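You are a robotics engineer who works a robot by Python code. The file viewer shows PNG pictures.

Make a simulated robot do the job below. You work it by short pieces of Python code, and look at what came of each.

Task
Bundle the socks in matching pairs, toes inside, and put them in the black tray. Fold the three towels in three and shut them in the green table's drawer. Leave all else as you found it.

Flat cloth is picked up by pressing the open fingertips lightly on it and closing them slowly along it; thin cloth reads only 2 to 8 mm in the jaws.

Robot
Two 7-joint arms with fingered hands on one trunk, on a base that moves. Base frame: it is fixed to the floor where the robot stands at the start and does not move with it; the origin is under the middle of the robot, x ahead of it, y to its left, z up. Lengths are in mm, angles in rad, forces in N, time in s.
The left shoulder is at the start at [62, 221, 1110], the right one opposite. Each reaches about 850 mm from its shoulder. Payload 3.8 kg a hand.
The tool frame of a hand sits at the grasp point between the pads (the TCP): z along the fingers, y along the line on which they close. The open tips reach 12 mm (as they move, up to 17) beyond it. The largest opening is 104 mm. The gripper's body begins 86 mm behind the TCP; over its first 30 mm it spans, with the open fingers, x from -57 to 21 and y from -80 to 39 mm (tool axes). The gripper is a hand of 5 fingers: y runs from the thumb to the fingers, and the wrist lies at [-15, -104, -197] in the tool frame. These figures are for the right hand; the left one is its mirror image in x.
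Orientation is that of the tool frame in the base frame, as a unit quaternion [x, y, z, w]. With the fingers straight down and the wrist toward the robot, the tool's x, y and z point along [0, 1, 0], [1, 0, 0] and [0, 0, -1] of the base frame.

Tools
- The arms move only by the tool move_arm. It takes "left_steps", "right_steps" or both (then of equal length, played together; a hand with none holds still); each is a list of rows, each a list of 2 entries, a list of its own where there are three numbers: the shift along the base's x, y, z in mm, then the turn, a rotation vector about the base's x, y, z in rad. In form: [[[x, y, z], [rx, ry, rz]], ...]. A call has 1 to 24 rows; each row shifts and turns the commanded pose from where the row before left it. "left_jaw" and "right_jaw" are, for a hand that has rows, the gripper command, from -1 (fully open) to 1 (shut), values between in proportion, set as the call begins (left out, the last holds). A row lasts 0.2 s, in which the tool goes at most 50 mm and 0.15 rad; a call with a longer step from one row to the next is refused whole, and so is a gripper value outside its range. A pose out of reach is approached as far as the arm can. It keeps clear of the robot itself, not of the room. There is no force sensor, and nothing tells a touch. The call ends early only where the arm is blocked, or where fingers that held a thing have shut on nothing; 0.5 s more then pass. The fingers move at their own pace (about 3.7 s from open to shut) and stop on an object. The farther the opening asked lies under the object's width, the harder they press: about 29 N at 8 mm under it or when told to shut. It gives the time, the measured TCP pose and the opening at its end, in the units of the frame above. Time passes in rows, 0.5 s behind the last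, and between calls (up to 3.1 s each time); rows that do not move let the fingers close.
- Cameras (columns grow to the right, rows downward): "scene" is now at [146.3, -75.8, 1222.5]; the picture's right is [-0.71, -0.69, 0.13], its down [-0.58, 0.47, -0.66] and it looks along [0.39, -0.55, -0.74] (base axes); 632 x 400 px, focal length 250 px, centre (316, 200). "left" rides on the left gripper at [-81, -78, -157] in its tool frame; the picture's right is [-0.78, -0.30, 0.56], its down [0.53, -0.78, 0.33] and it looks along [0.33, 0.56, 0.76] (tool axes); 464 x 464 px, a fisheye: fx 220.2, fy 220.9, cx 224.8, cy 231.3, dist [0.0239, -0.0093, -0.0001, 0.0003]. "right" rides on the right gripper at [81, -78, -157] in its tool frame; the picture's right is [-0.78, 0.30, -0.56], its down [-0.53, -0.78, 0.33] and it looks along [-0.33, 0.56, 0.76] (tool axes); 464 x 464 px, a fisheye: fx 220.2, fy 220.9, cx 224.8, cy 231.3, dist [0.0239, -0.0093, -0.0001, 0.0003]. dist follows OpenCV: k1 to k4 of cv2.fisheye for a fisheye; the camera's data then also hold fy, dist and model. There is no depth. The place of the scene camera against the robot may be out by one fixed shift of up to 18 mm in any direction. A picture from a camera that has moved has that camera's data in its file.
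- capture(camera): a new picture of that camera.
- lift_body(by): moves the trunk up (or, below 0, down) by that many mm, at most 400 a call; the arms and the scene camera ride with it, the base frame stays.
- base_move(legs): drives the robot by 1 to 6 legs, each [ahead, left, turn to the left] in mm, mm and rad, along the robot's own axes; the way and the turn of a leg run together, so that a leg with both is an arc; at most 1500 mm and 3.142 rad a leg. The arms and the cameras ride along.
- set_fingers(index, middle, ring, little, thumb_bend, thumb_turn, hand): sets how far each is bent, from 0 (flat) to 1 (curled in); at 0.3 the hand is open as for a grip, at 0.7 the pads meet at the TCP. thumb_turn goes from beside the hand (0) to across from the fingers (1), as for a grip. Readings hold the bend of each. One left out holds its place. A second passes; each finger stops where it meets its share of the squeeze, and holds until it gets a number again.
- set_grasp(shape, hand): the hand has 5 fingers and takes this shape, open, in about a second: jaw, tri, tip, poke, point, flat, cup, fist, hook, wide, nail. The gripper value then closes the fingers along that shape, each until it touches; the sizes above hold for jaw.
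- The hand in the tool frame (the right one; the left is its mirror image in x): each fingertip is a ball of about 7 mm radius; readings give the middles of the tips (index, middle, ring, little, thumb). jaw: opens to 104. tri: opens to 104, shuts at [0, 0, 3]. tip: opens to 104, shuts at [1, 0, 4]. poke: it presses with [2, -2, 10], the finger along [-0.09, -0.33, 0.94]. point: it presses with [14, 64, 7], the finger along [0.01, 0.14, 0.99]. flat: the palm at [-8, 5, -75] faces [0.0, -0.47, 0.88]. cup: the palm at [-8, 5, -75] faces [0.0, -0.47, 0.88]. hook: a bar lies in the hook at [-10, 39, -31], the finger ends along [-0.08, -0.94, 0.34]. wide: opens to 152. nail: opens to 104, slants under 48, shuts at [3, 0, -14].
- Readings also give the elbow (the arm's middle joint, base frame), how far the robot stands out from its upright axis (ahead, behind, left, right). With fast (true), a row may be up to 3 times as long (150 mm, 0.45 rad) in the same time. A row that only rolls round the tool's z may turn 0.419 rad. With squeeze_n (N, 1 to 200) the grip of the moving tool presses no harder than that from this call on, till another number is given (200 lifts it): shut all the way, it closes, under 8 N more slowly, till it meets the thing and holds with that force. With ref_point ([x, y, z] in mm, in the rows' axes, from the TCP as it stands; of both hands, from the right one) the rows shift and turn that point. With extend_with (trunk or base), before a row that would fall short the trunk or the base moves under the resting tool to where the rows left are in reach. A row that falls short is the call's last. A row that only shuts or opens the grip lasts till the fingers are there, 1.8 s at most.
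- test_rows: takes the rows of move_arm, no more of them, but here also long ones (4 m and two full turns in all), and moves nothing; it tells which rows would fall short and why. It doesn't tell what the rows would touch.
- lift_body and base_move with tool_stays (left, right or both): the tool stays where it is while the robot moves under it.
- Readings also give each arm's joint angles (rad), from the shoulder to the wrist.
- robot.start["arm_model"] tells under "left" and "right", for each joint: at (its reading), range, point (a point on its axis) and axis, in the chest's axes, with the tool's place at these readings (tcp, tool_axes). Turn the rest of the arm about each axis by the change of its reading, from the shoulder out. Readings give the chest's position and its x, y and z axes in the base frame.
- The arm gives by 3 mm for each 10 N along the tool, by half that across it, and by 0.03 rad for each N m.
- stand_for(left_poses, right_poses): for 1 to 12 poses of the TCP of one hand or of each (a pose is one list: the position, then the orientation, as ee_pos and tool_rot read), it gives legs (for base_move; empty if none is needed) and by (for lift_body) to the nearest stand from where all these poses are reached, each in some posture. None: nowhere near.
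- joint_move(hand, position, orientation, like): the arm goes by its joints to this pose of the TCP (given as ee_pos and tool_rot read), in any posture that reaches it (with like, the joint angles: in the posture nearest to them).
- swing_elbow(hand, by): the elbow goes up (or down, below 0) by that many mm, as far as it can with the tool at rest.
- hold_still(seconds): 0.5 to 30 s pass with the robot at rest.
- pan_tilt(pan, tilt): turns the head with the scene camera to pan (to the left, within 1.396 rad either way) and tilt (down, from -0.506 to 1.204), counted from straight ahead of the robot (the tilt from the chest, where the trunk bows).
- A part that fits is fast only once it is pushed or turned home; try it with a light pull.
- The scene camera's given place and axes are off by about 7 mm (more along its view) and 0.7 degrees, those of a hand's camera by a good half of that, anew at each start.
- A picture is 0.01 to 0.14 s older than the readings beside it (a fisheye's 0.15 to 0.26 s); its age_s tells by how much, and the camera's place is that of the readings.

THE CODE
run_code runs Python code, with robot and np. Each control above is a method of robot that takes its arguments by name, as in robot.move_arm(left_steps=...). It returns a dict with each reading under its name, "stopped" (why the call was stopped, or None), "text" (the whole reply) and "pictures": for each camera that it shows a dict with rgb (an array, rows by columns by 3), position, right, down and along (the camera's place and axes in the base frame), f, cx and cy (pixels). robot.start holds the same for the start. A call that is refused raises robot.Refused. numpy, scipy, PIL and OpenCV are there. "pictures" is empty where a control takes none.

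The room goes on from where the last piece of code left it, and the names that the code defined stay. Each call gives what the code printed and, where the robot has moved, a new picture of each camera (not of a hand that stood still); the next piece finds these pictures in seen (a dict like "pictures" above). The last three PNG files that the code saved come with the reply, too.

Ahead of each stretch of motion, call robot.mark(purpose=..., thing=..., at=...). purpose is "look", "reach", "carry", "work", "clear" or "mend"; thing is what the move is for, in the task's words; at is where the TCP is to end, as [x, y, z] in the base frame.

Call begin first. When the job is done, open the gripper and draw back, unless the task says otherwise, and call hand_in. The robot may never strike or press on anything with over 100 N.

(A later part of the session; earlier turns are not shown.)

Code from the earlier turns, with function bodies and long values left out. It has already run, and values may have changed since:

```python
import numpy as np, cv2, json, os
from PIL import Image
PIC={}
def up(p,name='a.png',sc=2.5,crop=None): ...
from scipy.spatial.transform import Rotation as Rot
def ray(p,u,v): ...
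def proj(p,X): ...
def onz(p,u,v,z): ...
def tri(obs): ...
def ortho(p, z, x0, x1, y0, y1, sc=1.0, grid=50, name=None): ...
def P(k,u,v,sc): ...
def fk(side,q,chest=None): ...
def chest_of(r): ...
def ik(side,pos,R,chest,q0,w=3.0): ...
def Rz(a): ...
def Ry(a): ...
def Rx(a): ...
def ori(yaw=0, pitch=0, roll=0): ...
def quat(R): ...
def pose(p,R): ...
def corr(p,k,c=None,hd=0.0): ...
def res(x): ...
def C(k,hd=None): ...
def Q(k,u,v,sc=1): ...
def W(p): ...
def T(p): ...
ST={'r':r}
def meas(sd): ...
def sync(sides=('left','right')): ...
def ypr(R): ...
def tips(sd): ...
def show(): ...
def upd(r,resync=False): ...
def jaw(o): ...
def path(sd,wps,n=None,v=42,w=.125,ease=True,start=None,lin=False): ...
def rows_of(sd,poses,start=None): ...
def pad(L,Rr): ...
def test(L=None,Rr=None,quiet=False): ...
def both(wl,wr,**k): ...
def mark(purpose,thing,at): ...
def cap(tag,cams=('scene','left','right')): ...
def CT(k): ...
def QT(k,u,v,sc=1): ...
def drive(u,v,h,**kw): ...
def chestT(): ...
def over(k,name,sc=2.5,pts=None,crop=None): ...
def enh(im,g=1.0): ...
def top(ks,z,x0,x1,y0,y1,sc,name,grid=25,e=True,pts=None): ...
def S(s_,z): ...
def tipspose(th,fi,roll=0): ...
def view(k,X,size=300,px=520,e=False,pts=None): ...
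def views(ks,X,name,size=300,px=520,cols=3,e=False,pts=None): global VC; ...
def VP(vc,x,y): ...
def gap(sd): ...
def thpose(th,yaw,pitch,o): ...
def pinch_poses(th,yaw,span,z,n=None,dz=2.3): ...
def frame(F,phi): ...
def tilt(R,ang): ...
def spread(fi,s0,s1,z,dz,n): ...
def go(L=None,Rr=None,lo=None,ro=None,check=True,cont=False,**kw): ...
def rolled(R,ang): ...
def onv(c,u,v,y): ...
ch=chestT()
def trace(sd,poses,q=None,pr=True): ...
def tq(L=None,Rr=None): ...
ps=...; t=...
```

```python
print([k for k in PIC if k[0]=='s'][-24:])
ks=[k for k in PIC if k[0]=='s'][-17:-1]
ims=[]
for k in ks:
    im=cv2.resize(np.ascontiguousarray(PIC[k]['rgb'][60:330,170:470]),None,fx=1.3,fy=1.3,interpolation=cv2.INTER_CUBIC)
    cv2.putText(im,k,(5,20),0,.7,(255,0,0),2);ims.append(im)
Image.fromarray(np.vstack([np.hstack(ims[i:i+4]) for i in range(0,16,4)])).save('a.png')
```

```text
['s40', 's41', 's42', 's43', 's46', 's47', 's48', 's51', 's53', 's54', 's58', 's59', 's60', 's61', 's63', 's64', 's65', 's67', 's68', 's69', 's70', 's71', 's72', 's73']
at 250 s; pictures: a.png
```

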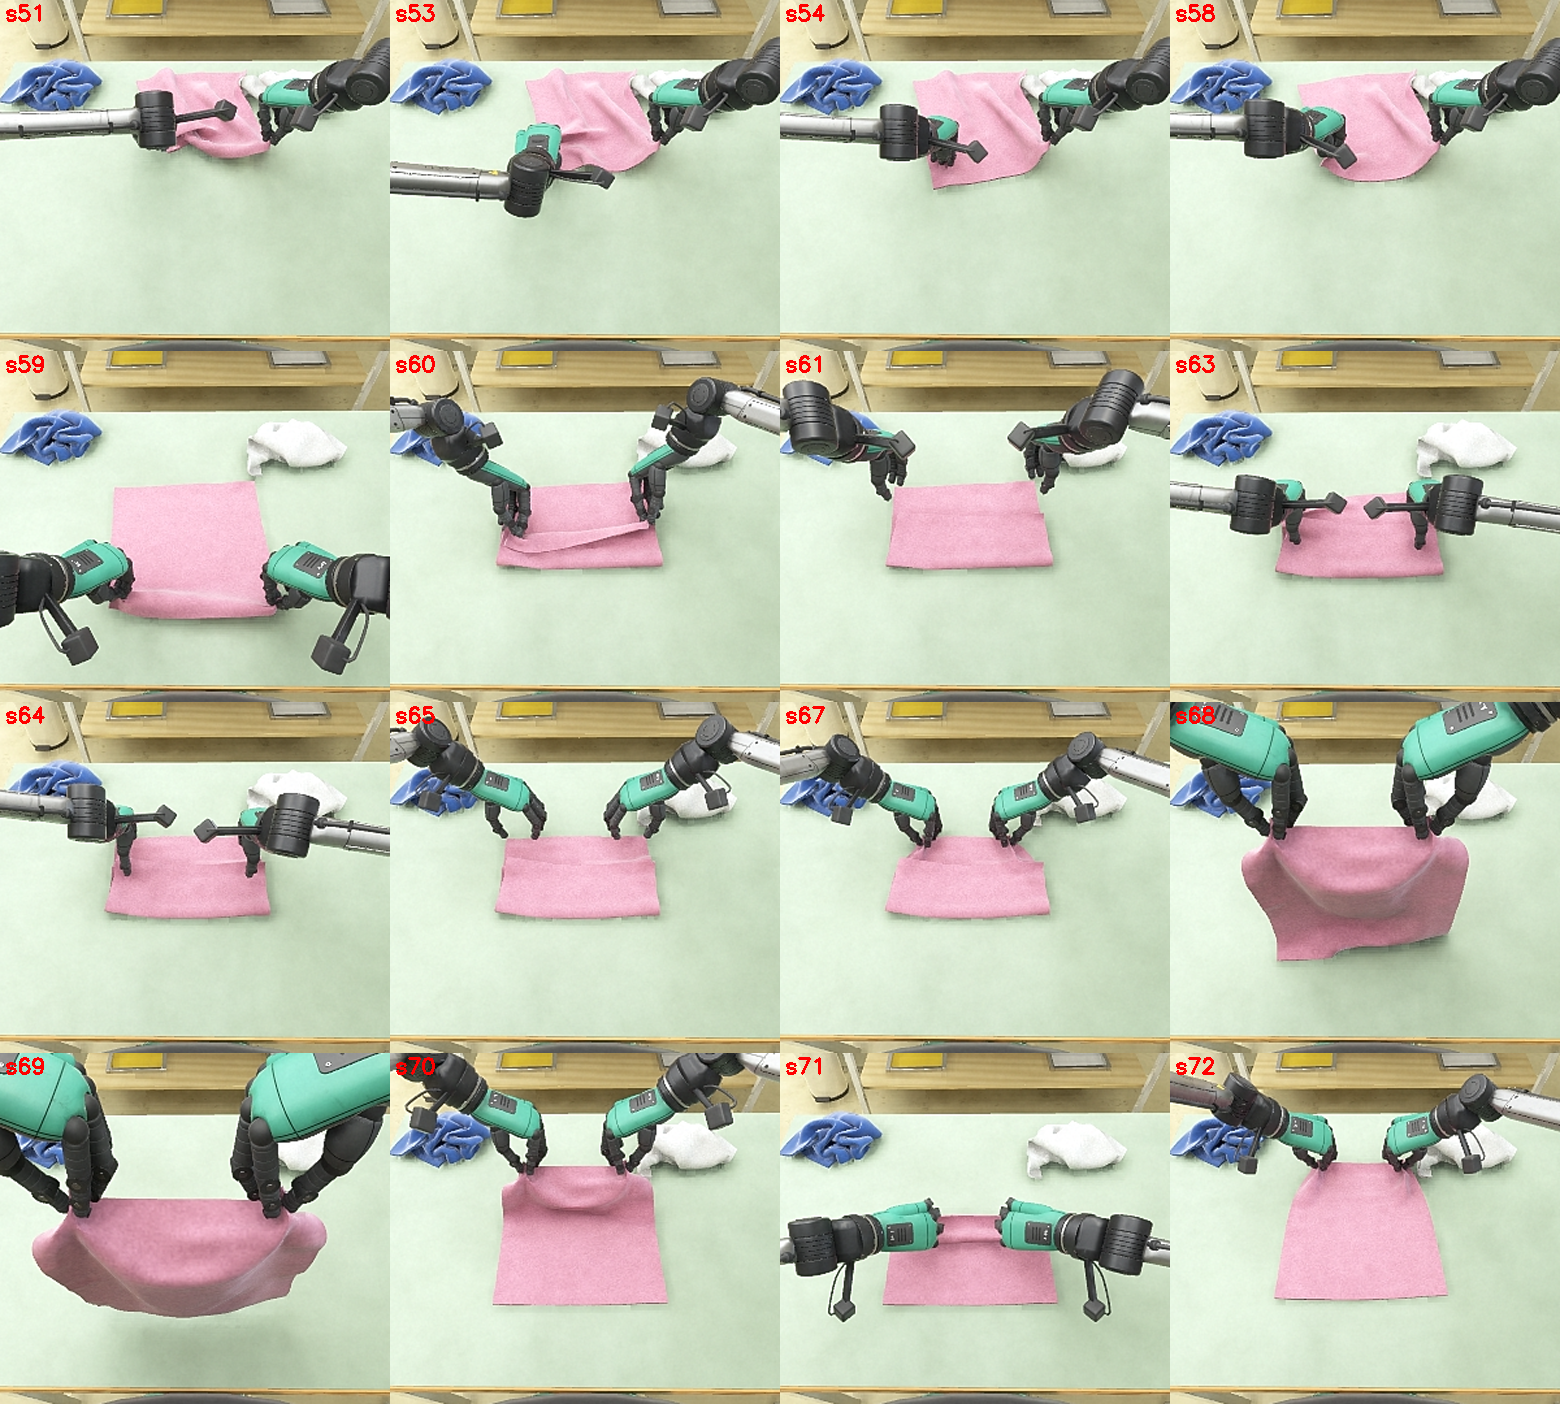

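```python
top(['s59','s60','s61'],806,480,900,-260,140,1.3,'a.png',grid=50,e=True)
print([k for k in PIC if k[1:] in('59','60','61')])
views(['l60','r60','l61','r61'],[660,-60,810],'b.png',size=420,px=640,cols=2)
for k in ['l59','r59','l60','r60']:
    c=CT(k);Rc=np.array([c['right'],c['down'],c['along']]).T
    sg=-1 if k[0]=='l' else 1
    Rt=np.array([[-.78,.30*sg,-.56*sg],[-.53*sg,-.78,.33],[-.33*sg,.56,.76]]).T
    R=Rc@np.linalg.inv(Rt);R=Rot.from_matrix(R).as_matrix()
    print(k,(np.array(c['position'])-R@[81*sg,-78,-157]).round(0),ypr(R).round(2))
```

```text
['s59', 'l59', 'r59', 's60', 'l60', 'r60', 's61', 'l61', 'r61']
l59 [578.  46. 845.] [-0.68 -0.01  0.01]
r59 [ 566. -206.  853.] [ 0.74 -0.01  0.  ]
l60 [701.  51. 831.] [-0.81 -0.51 -0.51]
r60 [ 734. -196.  840.] [ 0.88 -0.52  0.49]
at 250 s; pictures: a.png, b.png
```

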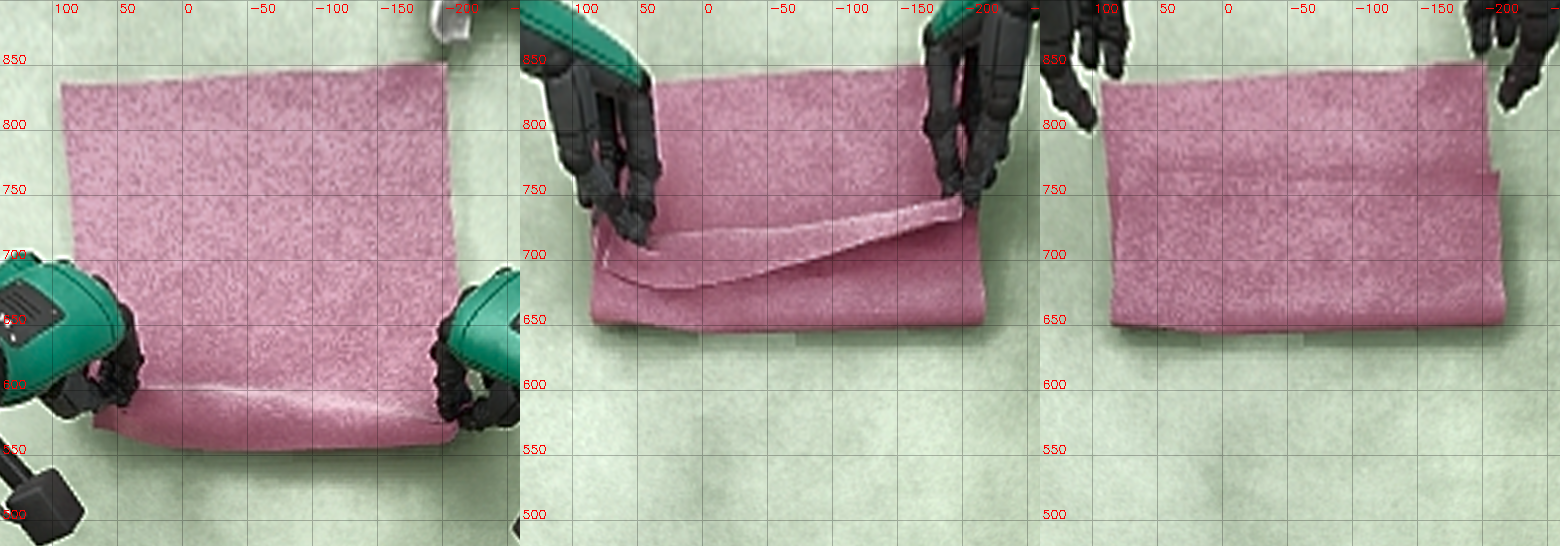

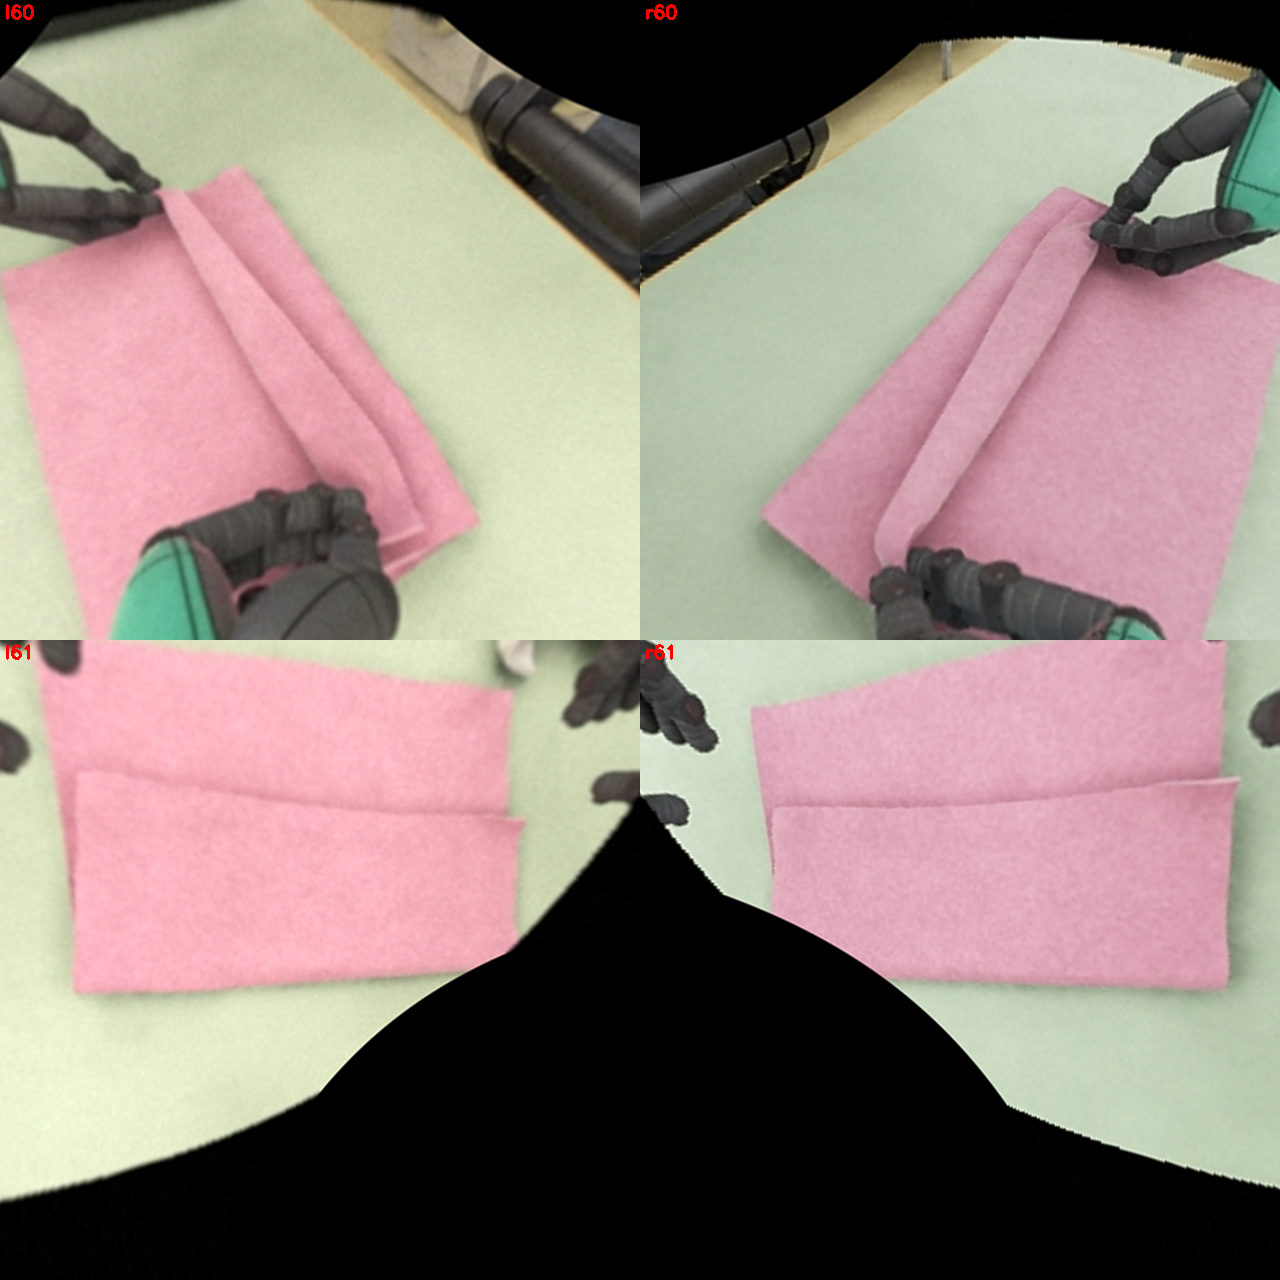

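```python
(pl,Rl),o,_=pinch_poses((594+11,80-11),-0.8,58,801.5,dz=2.2)
(pr,Rr_),o,_=pinch_poses((599+11,-218+11),0.8,58,801.5,dz=2.2)
print(pl,pr,o)
L0,R0s=both([((880,28,828),None)],[((882,-161,828),None)],n=6,ease=False)
for pm in(0.3,0.2,0.4,0.1,0):
    wl=[((870,36,858),None),((790,46,868),ori(-1.25,pm,0.2)),(pl+[25,0,45],ori(-0.85,pm*.5,0.03)),(pl+[0,0,22],Rl)]
    wr=[((870,-170,858),None),((790,-182,868),ori(1.25,pm*.5,-0.2)),(pr+[25,0,45],ori(0.85,pm*.25,-0.03)),(pr+[0,0,22],Rr_)]
    n=max(len(path('left',wl,start=L0[-1])),len(path('right',wr,start=R0s[-1])))
    L1=path('left',wl,n=n,start=L0[-1]);R1=path('right',wr,n=n,start=R0s[-1])
    print(pm,len(L0+L1),test(L0+L1,R0s+R1));q=trace('left',L0+L1,pr=(pm==0.3));print(q.round(2),trace('right',R0s+R1,pr=False).round(2))
```

```text
[625.11206722  48.29184013 813.09748488] [ 630.11206722 -186.29184013  813.09748488] 44.04170914092728
Traceback (most recent call last):
  File "code87", line 4, in <module>
    L0,R0s=both([((880,28,828),None)],[((882,-161,828),None)],n=6,ease=False)
           ~~~~^^^^^^^^^^^^^^^^^^^^^^^^^^^^^^^^^^^^^^^^^^^^^^^^^^^^^^^^^^^^^^
  File "code10", line 81, in both
    return path('left',wl,n=n,**k),path('right',wr,n=n,**k)
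           ~~~~^^^^^^^^^^^^^^^^^^^
TypeError: path() got multiple values for keyword argument 'n'
at 250 s; pictures: none, as the robot has not moved
```

```python
def both(wl,wr,n=None,sl=None,sr=None,**k):
    n=n or max(len(path('left',wl,start=sl,**k)),len(path('right',wr,start=sr,**k)))
    return path('left',wl,n=n,start=sl,**k),path('right',wr,n=n,start=sr,**k)
L0,R0s=both([((880,28,828),None)],[((882,-161,828),None)],n=6,ease=False)
for pm in(0.3,0.2,0.4,0.1,0):
    wl=[((870,36,858),None),((790,46,868),ori(-1.25,pm,0.2)),(pl+[25,0,45],ori(-0.85,pm*.5,0.03)),(pl+[0,0,22],Rl)]
    wr=[((870,-170,858),None),((790,-182,868),ori(1.25,pm*.5,-0.2)),(pr+[25,0,45],ori(0.85,pm*.25,-0.03)),(pr+[0,0,22],Rr_)]
    L1,R1=both(wl,wr,sl=L0[-1],sr=R0s[-1])
    print(pm,len(L0+L1),test(L0+L1,R0s+R1));q=trace('left',L0+L1,pr=(pm==0.3));print(q.round(2),trace('right',R0s+R1,pr=False).round(2))
```

```text
test: every row is in reach
0.3 17 True
[880.  15. 826.] [-1.58  0.05  0.3 ] [ 1.59  0.27 -2.52  0.91  0.24  0.6   0.97] 0.0
[880.  18. 827.] [-1.58  0.05  0.3 ] [ 1.59  0.27 -2.52  0.91  0.24  0.61  0.96] 0.0
[880.  20. 827.] [-1.58  0.05  0.3 ] [ 1.59  0.28 -2.52  0.91  0.24  0.61  0.96] 0.0
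[880.  23. 827.] [-1.58  0.05  0.3 ] [ 1.59  0.28 -2.52  0.91  0.24  0.61  0.96] 0.0
[880.  25. 828.] [-1.58  0.05  0.3 ] [ 1.59  0.29 -2.52  0.91  0.24  0.61  0.96] 0.0
[880.  28. 828.] [-1.58  0.05  0.3 ] [ 1.6   0.29 -2.52  0.92  0.24  0.62  0.95] 0.0
[876.  32. 846.] [-1.58  0.05  0.3 ] [ 1.66  0.33 -2.54  1.01  0.23  0.6   0.96] 0.0
[863.  38. 860.] [-1.55  0.08  0.29] [ 1.73  0.41 -2.53  1.15  0.25  0.54  0.96] 0.0
[845.  42. 865.] [-1.46  0.15  0.27] [ 1.74  0.52 -2.49  1.29  0.28  0.45  0.93] 0.0
[823.  44. 867.] [-1.37  0.22  0.24] [ 1.73  0.64 -2.42  1.44  0.32  0.36  0.89] 0.0
[797.  46. 868.] [-1.28  0.28  0.21] [ 1.68  0.78 -2.34  1.58  0.35  0.26  0.83] 0.0
[766.  47. 868.] [-1.17  0.28  0.16] [ 1.67  0.88 -2.31  1.74  0.37  0.12  0.83] 0.0
[728.  47. 866.] [-1.07  0.24  0.12] [ 1.65  0.98 -2.28  1.9   0.38 -0.05  0.84] 0.0
[691.  48. 863.] [-0.97  0.2   0.08] [ 1.6   1.07 -2.24  2.05  0.34 -0.21  0.89] 0.0
[655.  48. 859.] [-0.87  0.16  0.04] [ 1.52  1.14 -2.2   2.17  0.28 -0.36  0.97] 0.0
[635.  48. 848.] [-0.82  0.09  0.01] [ 1.51  1.12 -2.21  2.2   0.32 -0.45  0.99] 0.0
[625.  48. 835.] [-0.8   0.04 -0.  ] [ 1.5   1.09 -2.22  2.19  0.34 -0.49  1.01] 0.0
[ 1.5   1.09 -2.22  2.19  0.34 -0.49  1.01] [ 1.01  1.12 -1.67  2.17  0.52 -0.61  0.66]
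test: every row is in reach
0.2 16 True
[ 1.61  1.04 -2.35  2.19  0.26 -0.47  1.15] [ 1.04  1.12 -1.71  2.17  0.51 -0.6   0.68]
test: every row is in reach
0.4 18 True
[ 1.32  1.14 -2.03  2.19  0.43 -0.52  0.85] [ 0.96  1.12 -1.62  2.17  0.53 -0.62  0.63]
test: every row is in reach
0.1 16 True
[ 1.69  1.   -2.44  2.19  0.19 -0.46  1.26] [ 1.08  1.11 -1.75  2.17  0.51 -0.6   0.7 ]
test: every row is in reach
0 16 True
[ 1.8   0.97 -2.57  2.01 -1.5   0.03  3.  ] [ 1.11  1.11 -1.78  2.17  0.5  -0.59  0.72]
at 250 s; pictures: scene
```

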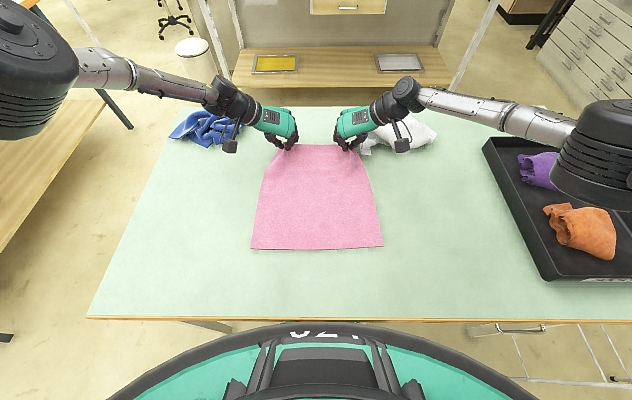

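```python
pm=0.33
wl=[((870,36,858),None),((790,46,868),ori(-1.25,pm,0.2)),(pl+[25,0,45],ori(-0.85,pm*.5,0.03)),(pl+[0,0,22],Rl)]
wr=[((870,-170,858),None),((790,-182,868),ori(1.25,pm*.5,-0.2)),(pr+[25,0,45],ori(0.85,pm*.25,-0.03)),(pr+[0,0,22],Rr_)]
L1,R1=both(wl,wr,sl=L0[-1],sr=R0s[-1])
mark('reach','pink towel, near corners',pr+[0,0,22])
go(L0+L1,R0s+R1,lo=44,ro=44,cont=True)
show();cap('74')
top(['s74'],803,500,1000,-300,160,1.5,'a.png',grid=50,e=False)
top(['l74'],803,540,700,-10,130,4,'b.png',grid=25,pts=tips('left'))
top(['r74'],803,540,700,-270,-130,4,'c.png',grid=25,pts=tips('right'))
```

```text
t 253.6 stopped None robot(T) [279. -79.] -0.002 chest [255.3, -101.7, 1251.6] out [420.0, 370.0, 540.0, 540.0]
left [624.1  48.5 835.8] ypr [-0.802  0.037 -0.002] err [-1.   0.2  0.7] open 43.2 bend [0.53, 0.53, 0.53, 0.53, 0.53, 1.0] tipz [826.5 825.7 829.5 841.5 824.3] q [1.525, 1.084, -2.248, 2.199, 0.337, -0.485, 1.021] elb [ 459.  392. 1217.]
right [ 629.8 -186.7  835.5] ypr [ 0.803  0.038 -0.   ] err [-0.4 -0.4  0.4] open 43.9 bend [0.53, 0.53, 0.53, 0.53, 0.53, 1.0] tipz [826.1 826.2 829.2 841.8 824.4] q [1.115, 1.114, -1.789, 2.178, 0.496, -0.588, 0.724] elb [ 435. -546. 1170.]
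at 254 s; pictures: scene, right, left, a.png, b.png, c.png
```

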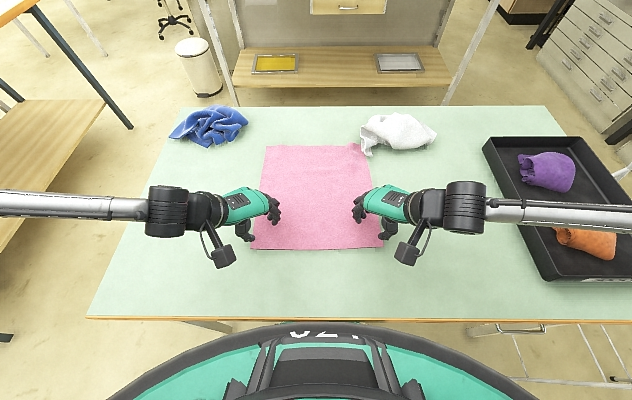

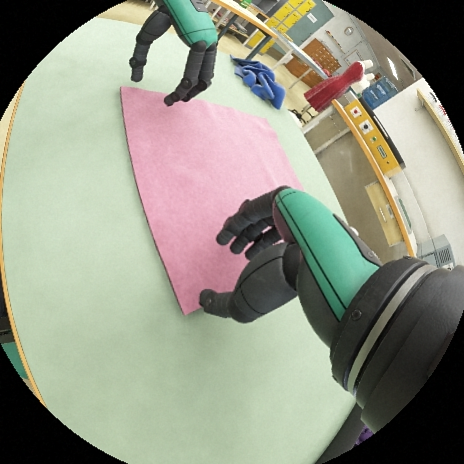

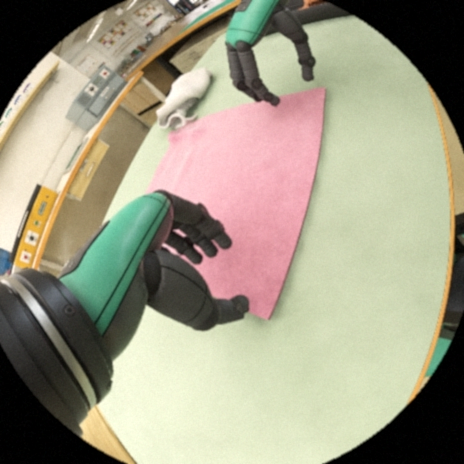

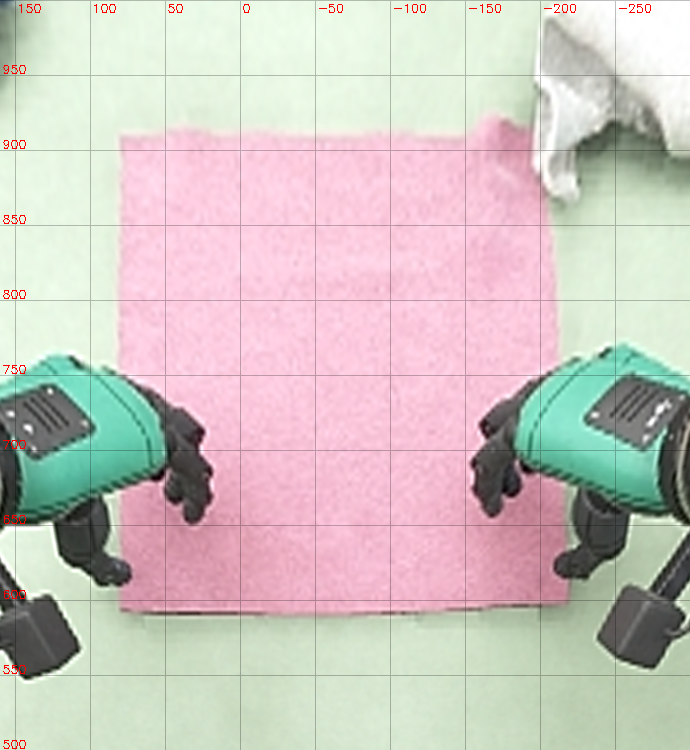

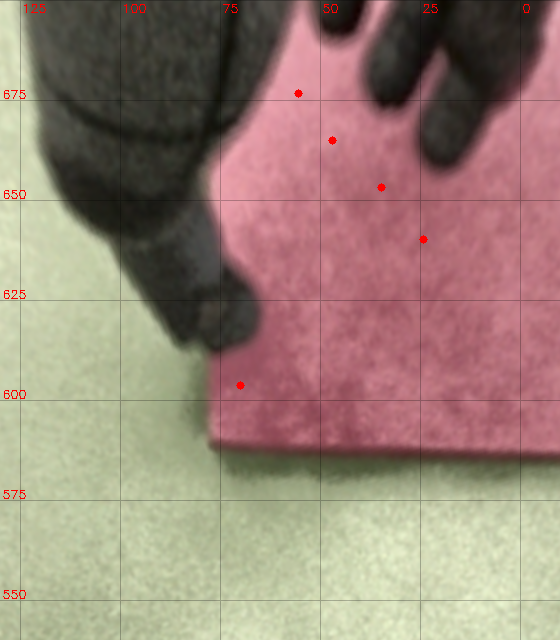

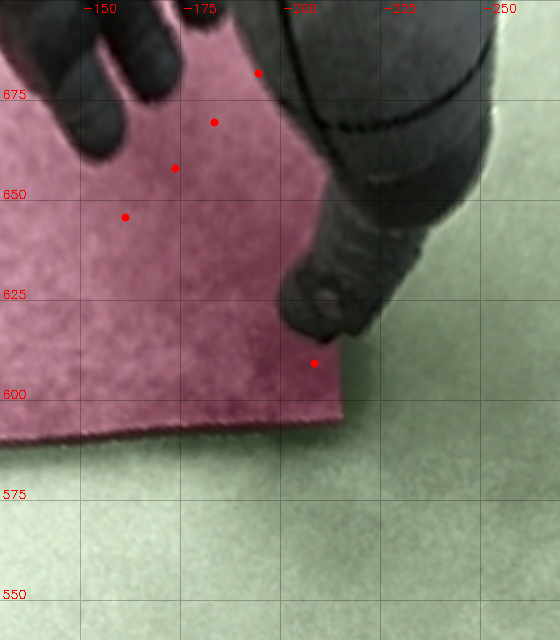

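```python
(pl,Rl),o,cl=pinch_poses((600,67),-0.8,58,801.5,dz=2.2)
(pr,Rr_),o,cr=pinch_poses((606,-204.5),0.8,58,801.5,dz=2.2)
mark('reach','pink towel, near corners',pr)
L,R_=both([(pl+[0,0,7],Rl),(pl,Rl)],[(pr+[0,0,7],Rr_),(pr,Rr_)],n=3,ease=False)
go(L,R_,lo=44,ro=44);show()
go(cl+[cl[-1]]*2,cr+[cr[-1]]*2,lo=0,ro=0);show();print(gap('left'),gap('right'))
cap('75')
views(['l75','r75'],[625,50,810],'a.png',size=200,px=600,cols=2)
views(['r75','l75'],[630,-186,810],'b.png',size=200,px=600,cols=2)
```

```text
t 254.6 stopped None robot(T) [279. -79.] -0.002 chest [254.2, -101.9, 1251.7] out [410.0, 370.0, 540.0, 540.0]
left [619.3  46.2 816.4] ypr [-0.805  0.038 -0.   ] err [-0.8 -0.   3.3] open 43.9 bend [0.53, 0.53, 0.53, 0.53, 0.53, 1.0] tipz [807.1 806.9 810.2 822.2 804.8] q [1.393, 1.075, -2.166, 2.159, 0.274, -0.489, 1.028] elb [ 458.  389. 1198.]
right [ 625.1 -184.2  815.3] ypr [ 0.806  0.038 -0.   ] err [-1.  -0.4  2.2] open 44.4 bend [0.53, 0.53, 0.53, 0.53, 0.52, 1.0] tipz [805.9 806.  809.  821.6 804.2] q [1.058, 1.082, -1.785, 2.135, 0.424, -0.569, 0.761] elb [ 437. -541. 1158.]
t 257.1 stopped None robot(T) [279. -79.] -0.002 chest [254.1, -101.7, 1251.6] out [420.0, 370.0, 540.0, 530.0]
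left [634.6  30.8 816.3] ypr [-0.802  0.089 -0.001] err [-0.7  0.1  3.7] open 0.0 bend [0.7, 0.71, 0.71, 0.72, 0.68, 1.0] tipz [805.6 806.4 808.2 821.6 805.5] q [1.332, 1.042, -2.098, 2.119, 0.209, -0.473, 1.084] elb [ 463.  384. 1187.]
right [ 640.7 -168.1  816. ] ypr [ 0.8    0.087 -0.002] err [-0.6  0.1  3.4] open 0.0 bend [0.7, 0.7, 0.71, 0.72, 0.67, 1.0] tipz [805.  803.9 808.6 820.9 805.3] q [1.028, 1.037, -1.747, 2.094, 0.372, -0.548, 0.803] elb [ 444. -534. 1149.]
15.2 15.8
at 257 s; pictures: scene, right, left, a.png, b.png
```

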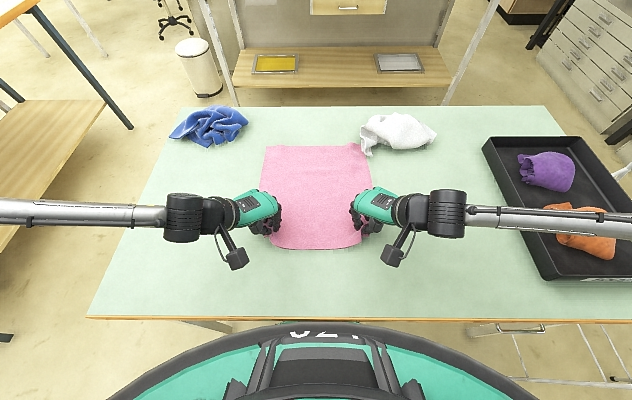

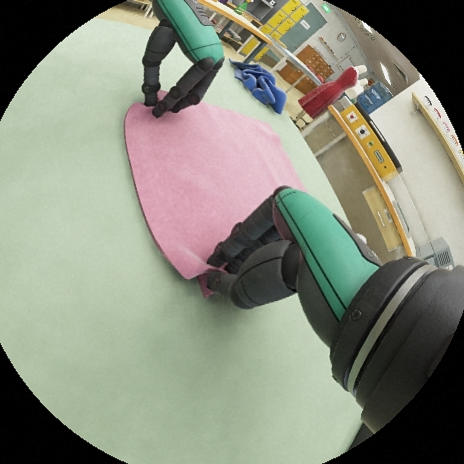

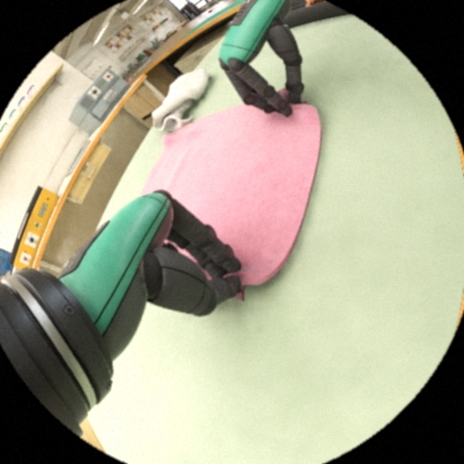

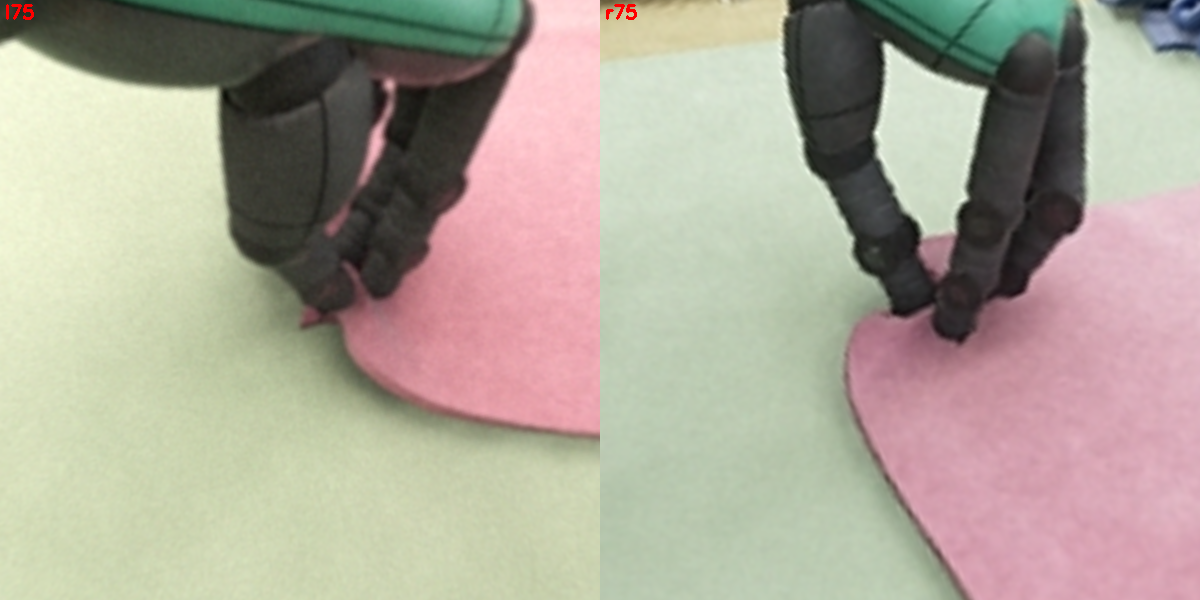

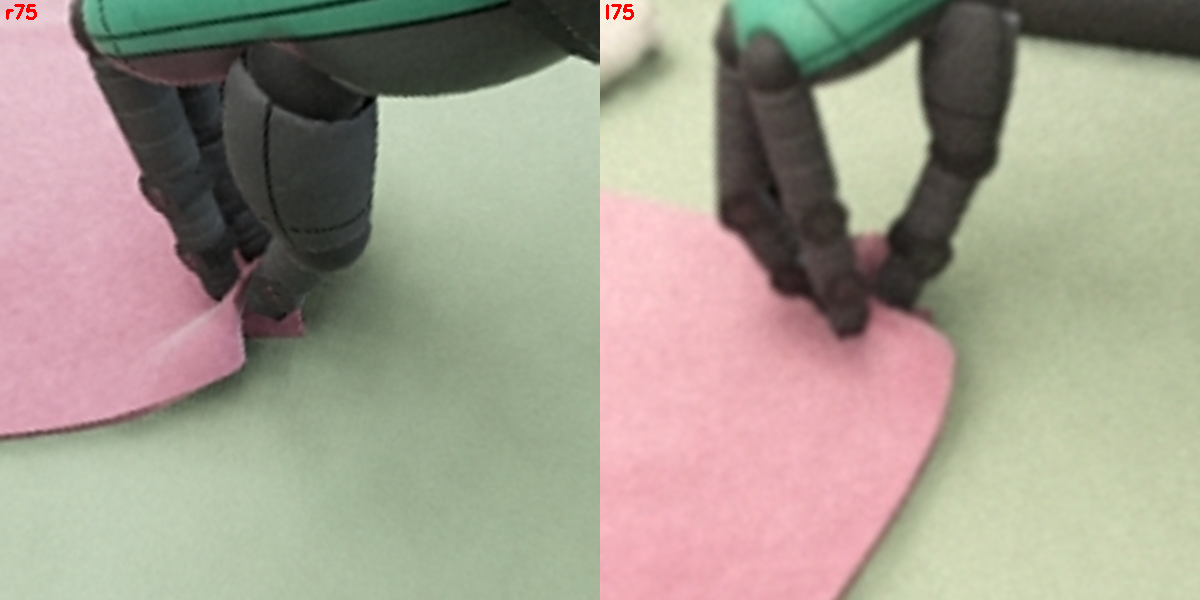

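```python
mark('work','pink towel: draw it flat',[553,-169,828])
L,R_=both([((622,32,826),ori(-.8,0.04,0)),((552,32,828),ori(-.8,0,0))],[((627,-169,826),ori(.8,0.04,0)),((553,-169,828),ori(.8,0,0))],v=25)
go(L,R_);show();print(gap('left'),gap('right'))
cap('76')
top(['s76'],803,460,960,-300,160,1.8,'a.png',grid=50,e=False)
top(['l76','r76'],803,460,900,-280,140,1.6,'b.png',grid=50,e=False)
```

```text
t 258.7 stopped None robot(T) [279. -79.] -0.002 chest [254.8, -101.8, 1251.9] out [330.0, 370.0, 550.0, 540.0]
left [551.8  32.9 828.7] ypr [-0.797  0.003 -0.003] err [-0.2  0.9  0.7] open 0.0 bend [0.7, 0.71, 0.71, 0.72, 0.68, 1.0] tipz [816.5 818.8 820.6 833.8 818.9] q [1.316, 1.136, -2.171, 2.361, 0.148, -0.674, 1.089] elb [ 439.  400. 1191.]
right [ 552.  -169.9  829. ] ypr [ 0.797 -0.001  0.002] err [-1.  -0.9  1. ] open 0.0 bend [0.7, 0.7, 0.71, 0.72, 0.67, 1.0] tipz [817.8 816.5 821.5 833.6 819.4] q [0.963, 1.133, -1.798, 2.353, 0.239, -0.752, 0.895] elb [ 418. -550. 1154.]
14.0 15.5
at 259 s; pictures: scene, right, left, a.png, b.png
```

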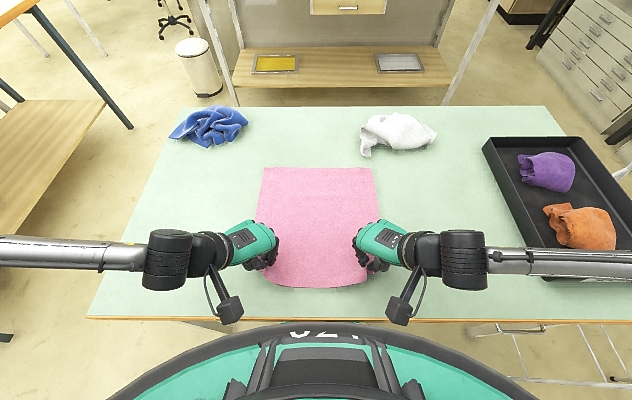

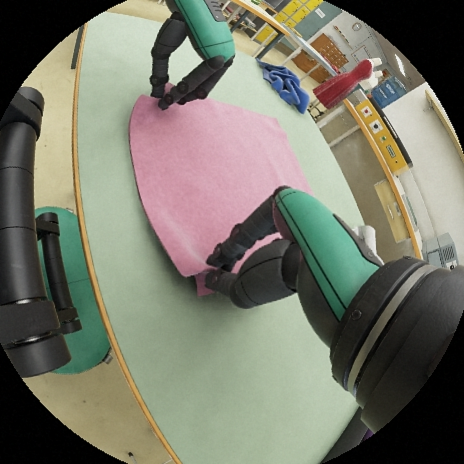

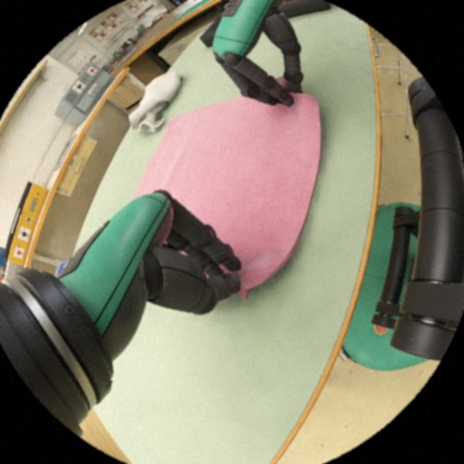

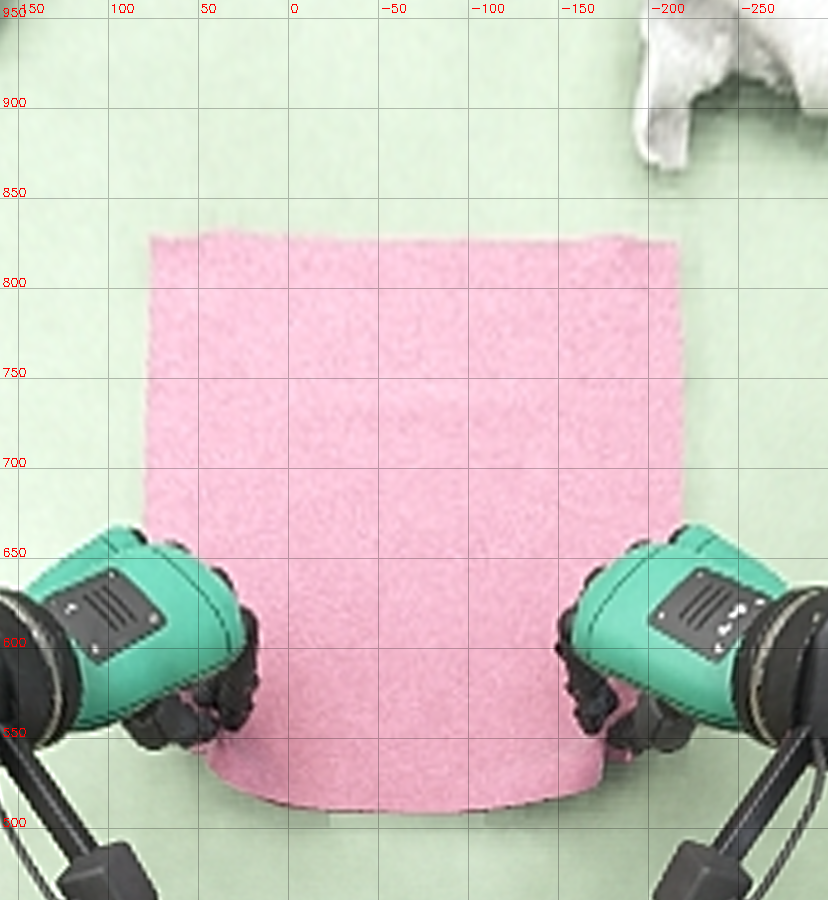

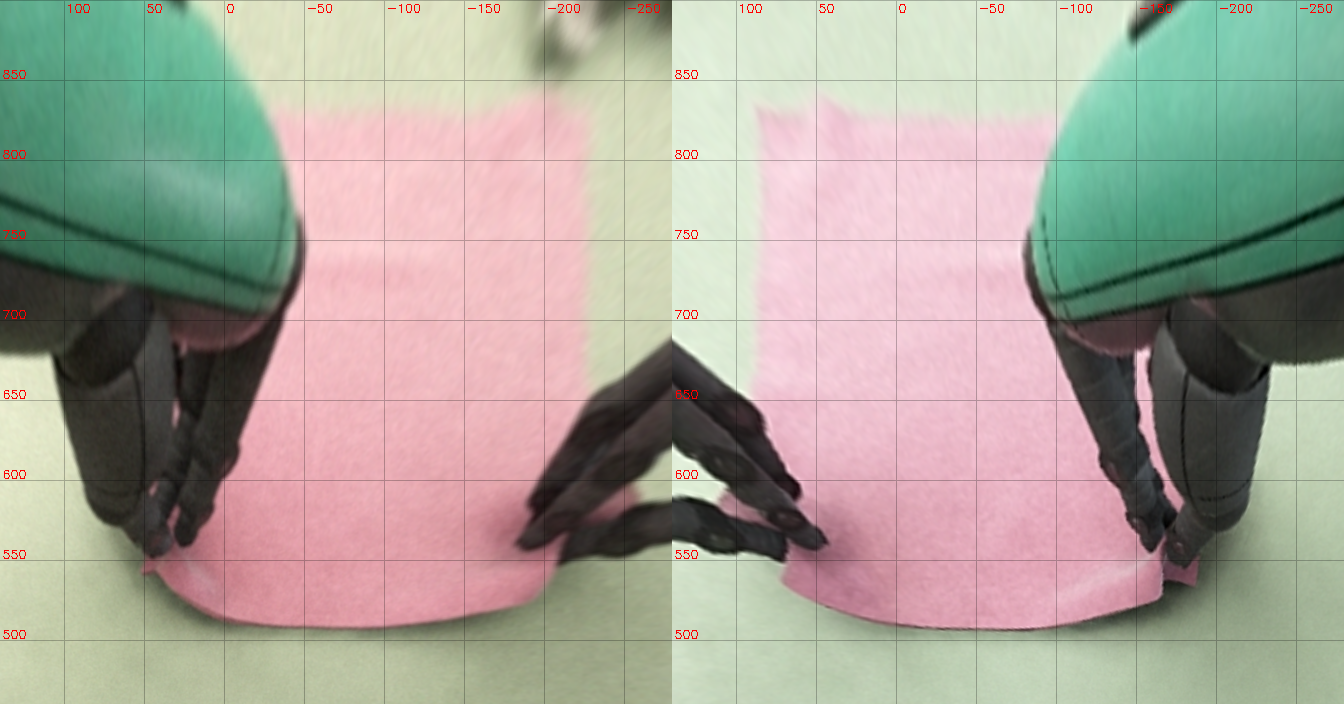

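```python
def arc(v,yaw,pts): return [((u,v,z),rolled(ori(yaw,0,0),t)) for u,z,t in pts]
pts=[(566,852,.15),(600,862,.4),(632,851,.64),(645,836,.74)]
mark('work','pink towel: fold near third',[645,-169,836])
L,R_=both(arc(32,-.8,pts),arc(-169,.8,pts),v=20,w=.1)
go(L,R_);show();print(gap('left'),gap('right'))
cap('77')
top(['s77'],808,540,900,-300,160,2,'a.png',grid=50,e=True)
views(['l77','r77'],[630,-68,815],'b.png',size=380,px=700,cols=2)
```

```text
t 261.1 stopped None robot(T) [279. -79.] -0.002 chest [255.6, -101.9, 1251.8] out [510.0, 370.0, 470.0, 460.0]
left [644.8  32.7 836. ] ypr [-0.951 -0.486 -0.581] err [-0.2  0.7  0. ] open 0.0 bend [0.69, 0.72, 0.72, 0.72, 0.68, 1.0] tipz [826.3 820.  814.5 816.3 831.2] q [1.421, 0.735, -1.965, 1.555, 2.012, -0.918, -0.079] elb [ 533.  320. 1192.]
right [ 644.4 -169.5  835.7] ypr [ 0.951 -0.488  0.585] err [-0.6 -0.5 -0.3] open 0.0 bend [0.7, 0.7, 0.72, 0.72, 0.67, 1.0] tipz [828.4 821.3 814.8 815.6 833.7] q [1.215, 0.731, -1.682, 1.543, 1.813, -1.045, 0.009] elb [ 519. -471. 1154.]
12.5 15.5
at 262 s; pictures: scene, right, left, a.png, b.png
```

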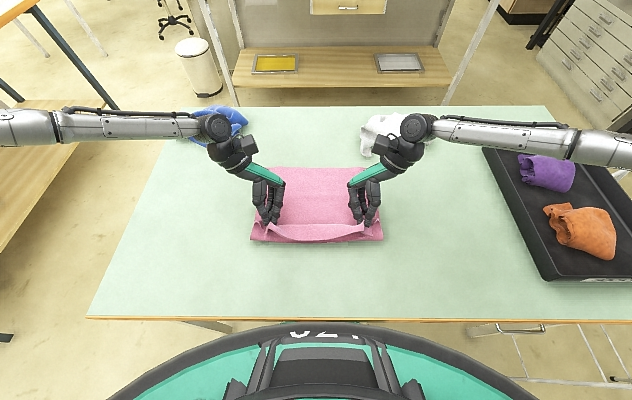

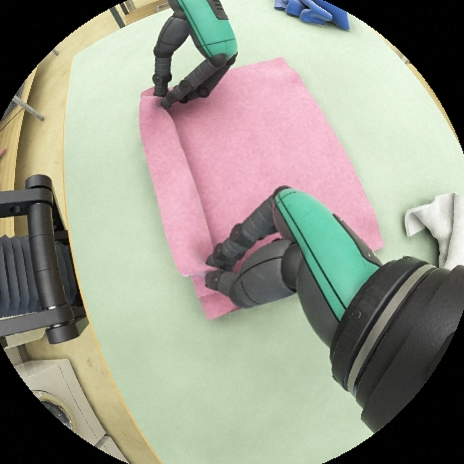

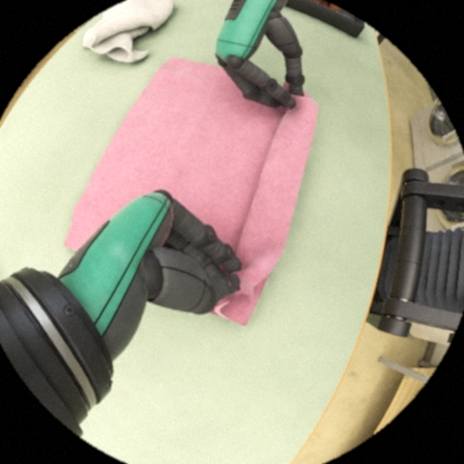

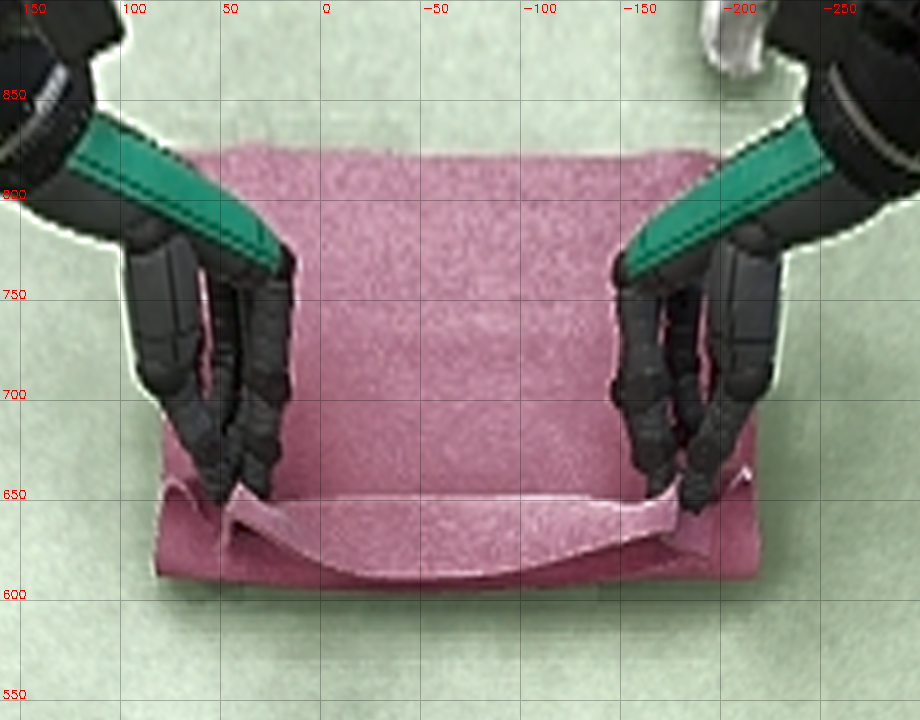

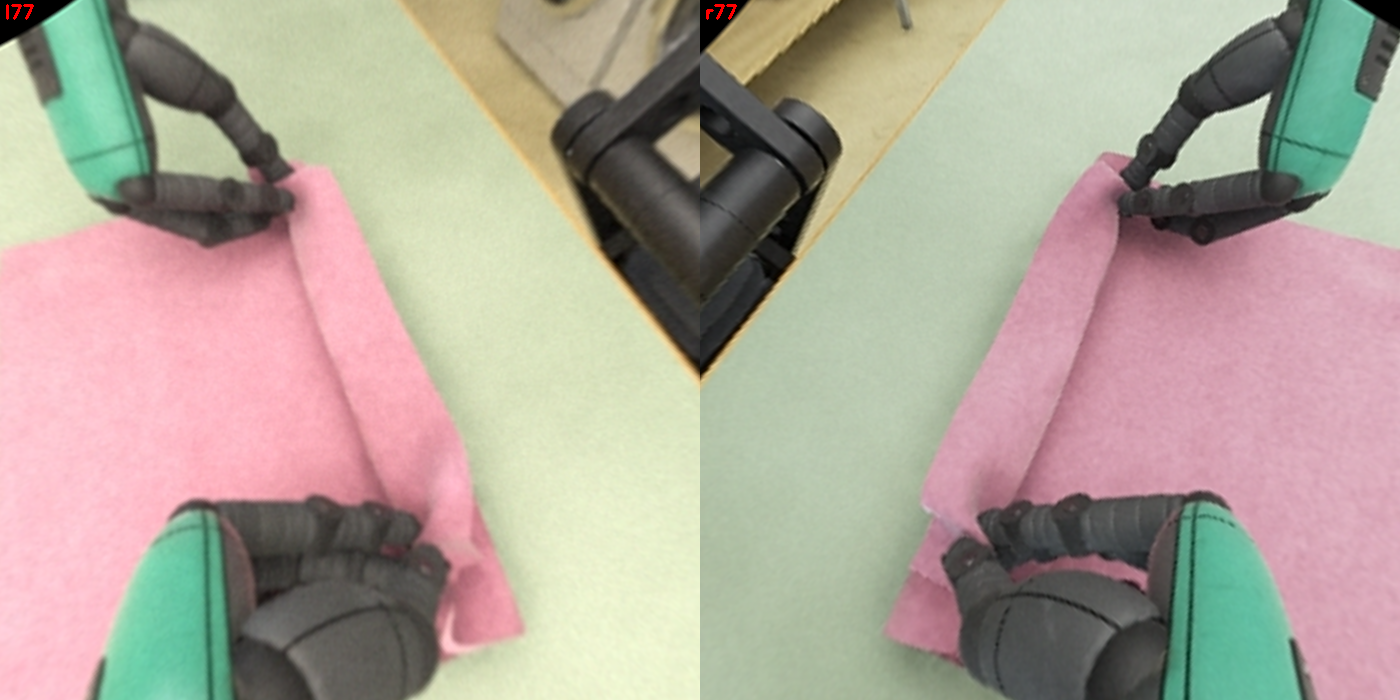

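```python
mark('clear','pink towel',[745,-180,862])
def relrows(v,yaw,sg,u0):
    pts=[(u0+1,v,838,.82),(u0+3,v,840,.9),(u0+7,v+sg*1,841,.92),(u0+22,v+sg*3,842,.92),(u0+48,v+sg*6,845,.88),(u0+76,v+sg*9,852,.78),(u0+95,v+sg*11,861,.68),(u0+102,v+sg*12,866,.62)]
    return [(np.array([u,vv,z],float),rolled(ori(yaw,0,0),t)) for u,vv,z,t in pts]
go(relrows(32,-.8,1,645),relrows(-169,.8,-1,645),lo=18,ro=18,cont=True);show()
cap('78')
top(['s78'],808,480,900,-300,160,2,'a.png',grid=50,e=True)
views(['l78','r78'],[650,-68,815],'b.png',size=400,px=700,cols=2)
```

```text
t 263.9 stopped None robot(T) [279. -79.] -0.002 chest [255.2, -101.9, 1252.3] out [580.0, 370.0, 440.0, 430.0]
left [747.4  44.6 866.5] ypr [-0.903 -0.416 -0.475] err [0.4 0.6 0.5] open 18.7 bend [0.63, 0.63, 0.63, 0.63, 0.62, 1.0] tipz [852.5 844.8 841.7 843.9 864.6] q [1.459, 0.604, -1.892, 1.232, 2.094, -1.019, -0.255] elb [ 556.  287. 1200.]
right [ 746.9 -181.1  866.5] ypr [ 0.901 -0.419  0.475] err [-0.1 -0.1  0.5] open 19.2 bend [0.63, 0.63, 0.63, 0.63, 0.62, 1.0] tipz [852.  845.2 841.5 843.9 863.8] q [1.292, 0.59, -1.613, 1.222, 1.862, -1.131, -0.166] elb [ 548. -436. 1166.]
at 264 s; pictures: scene, right, left, a.png, b.png
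```

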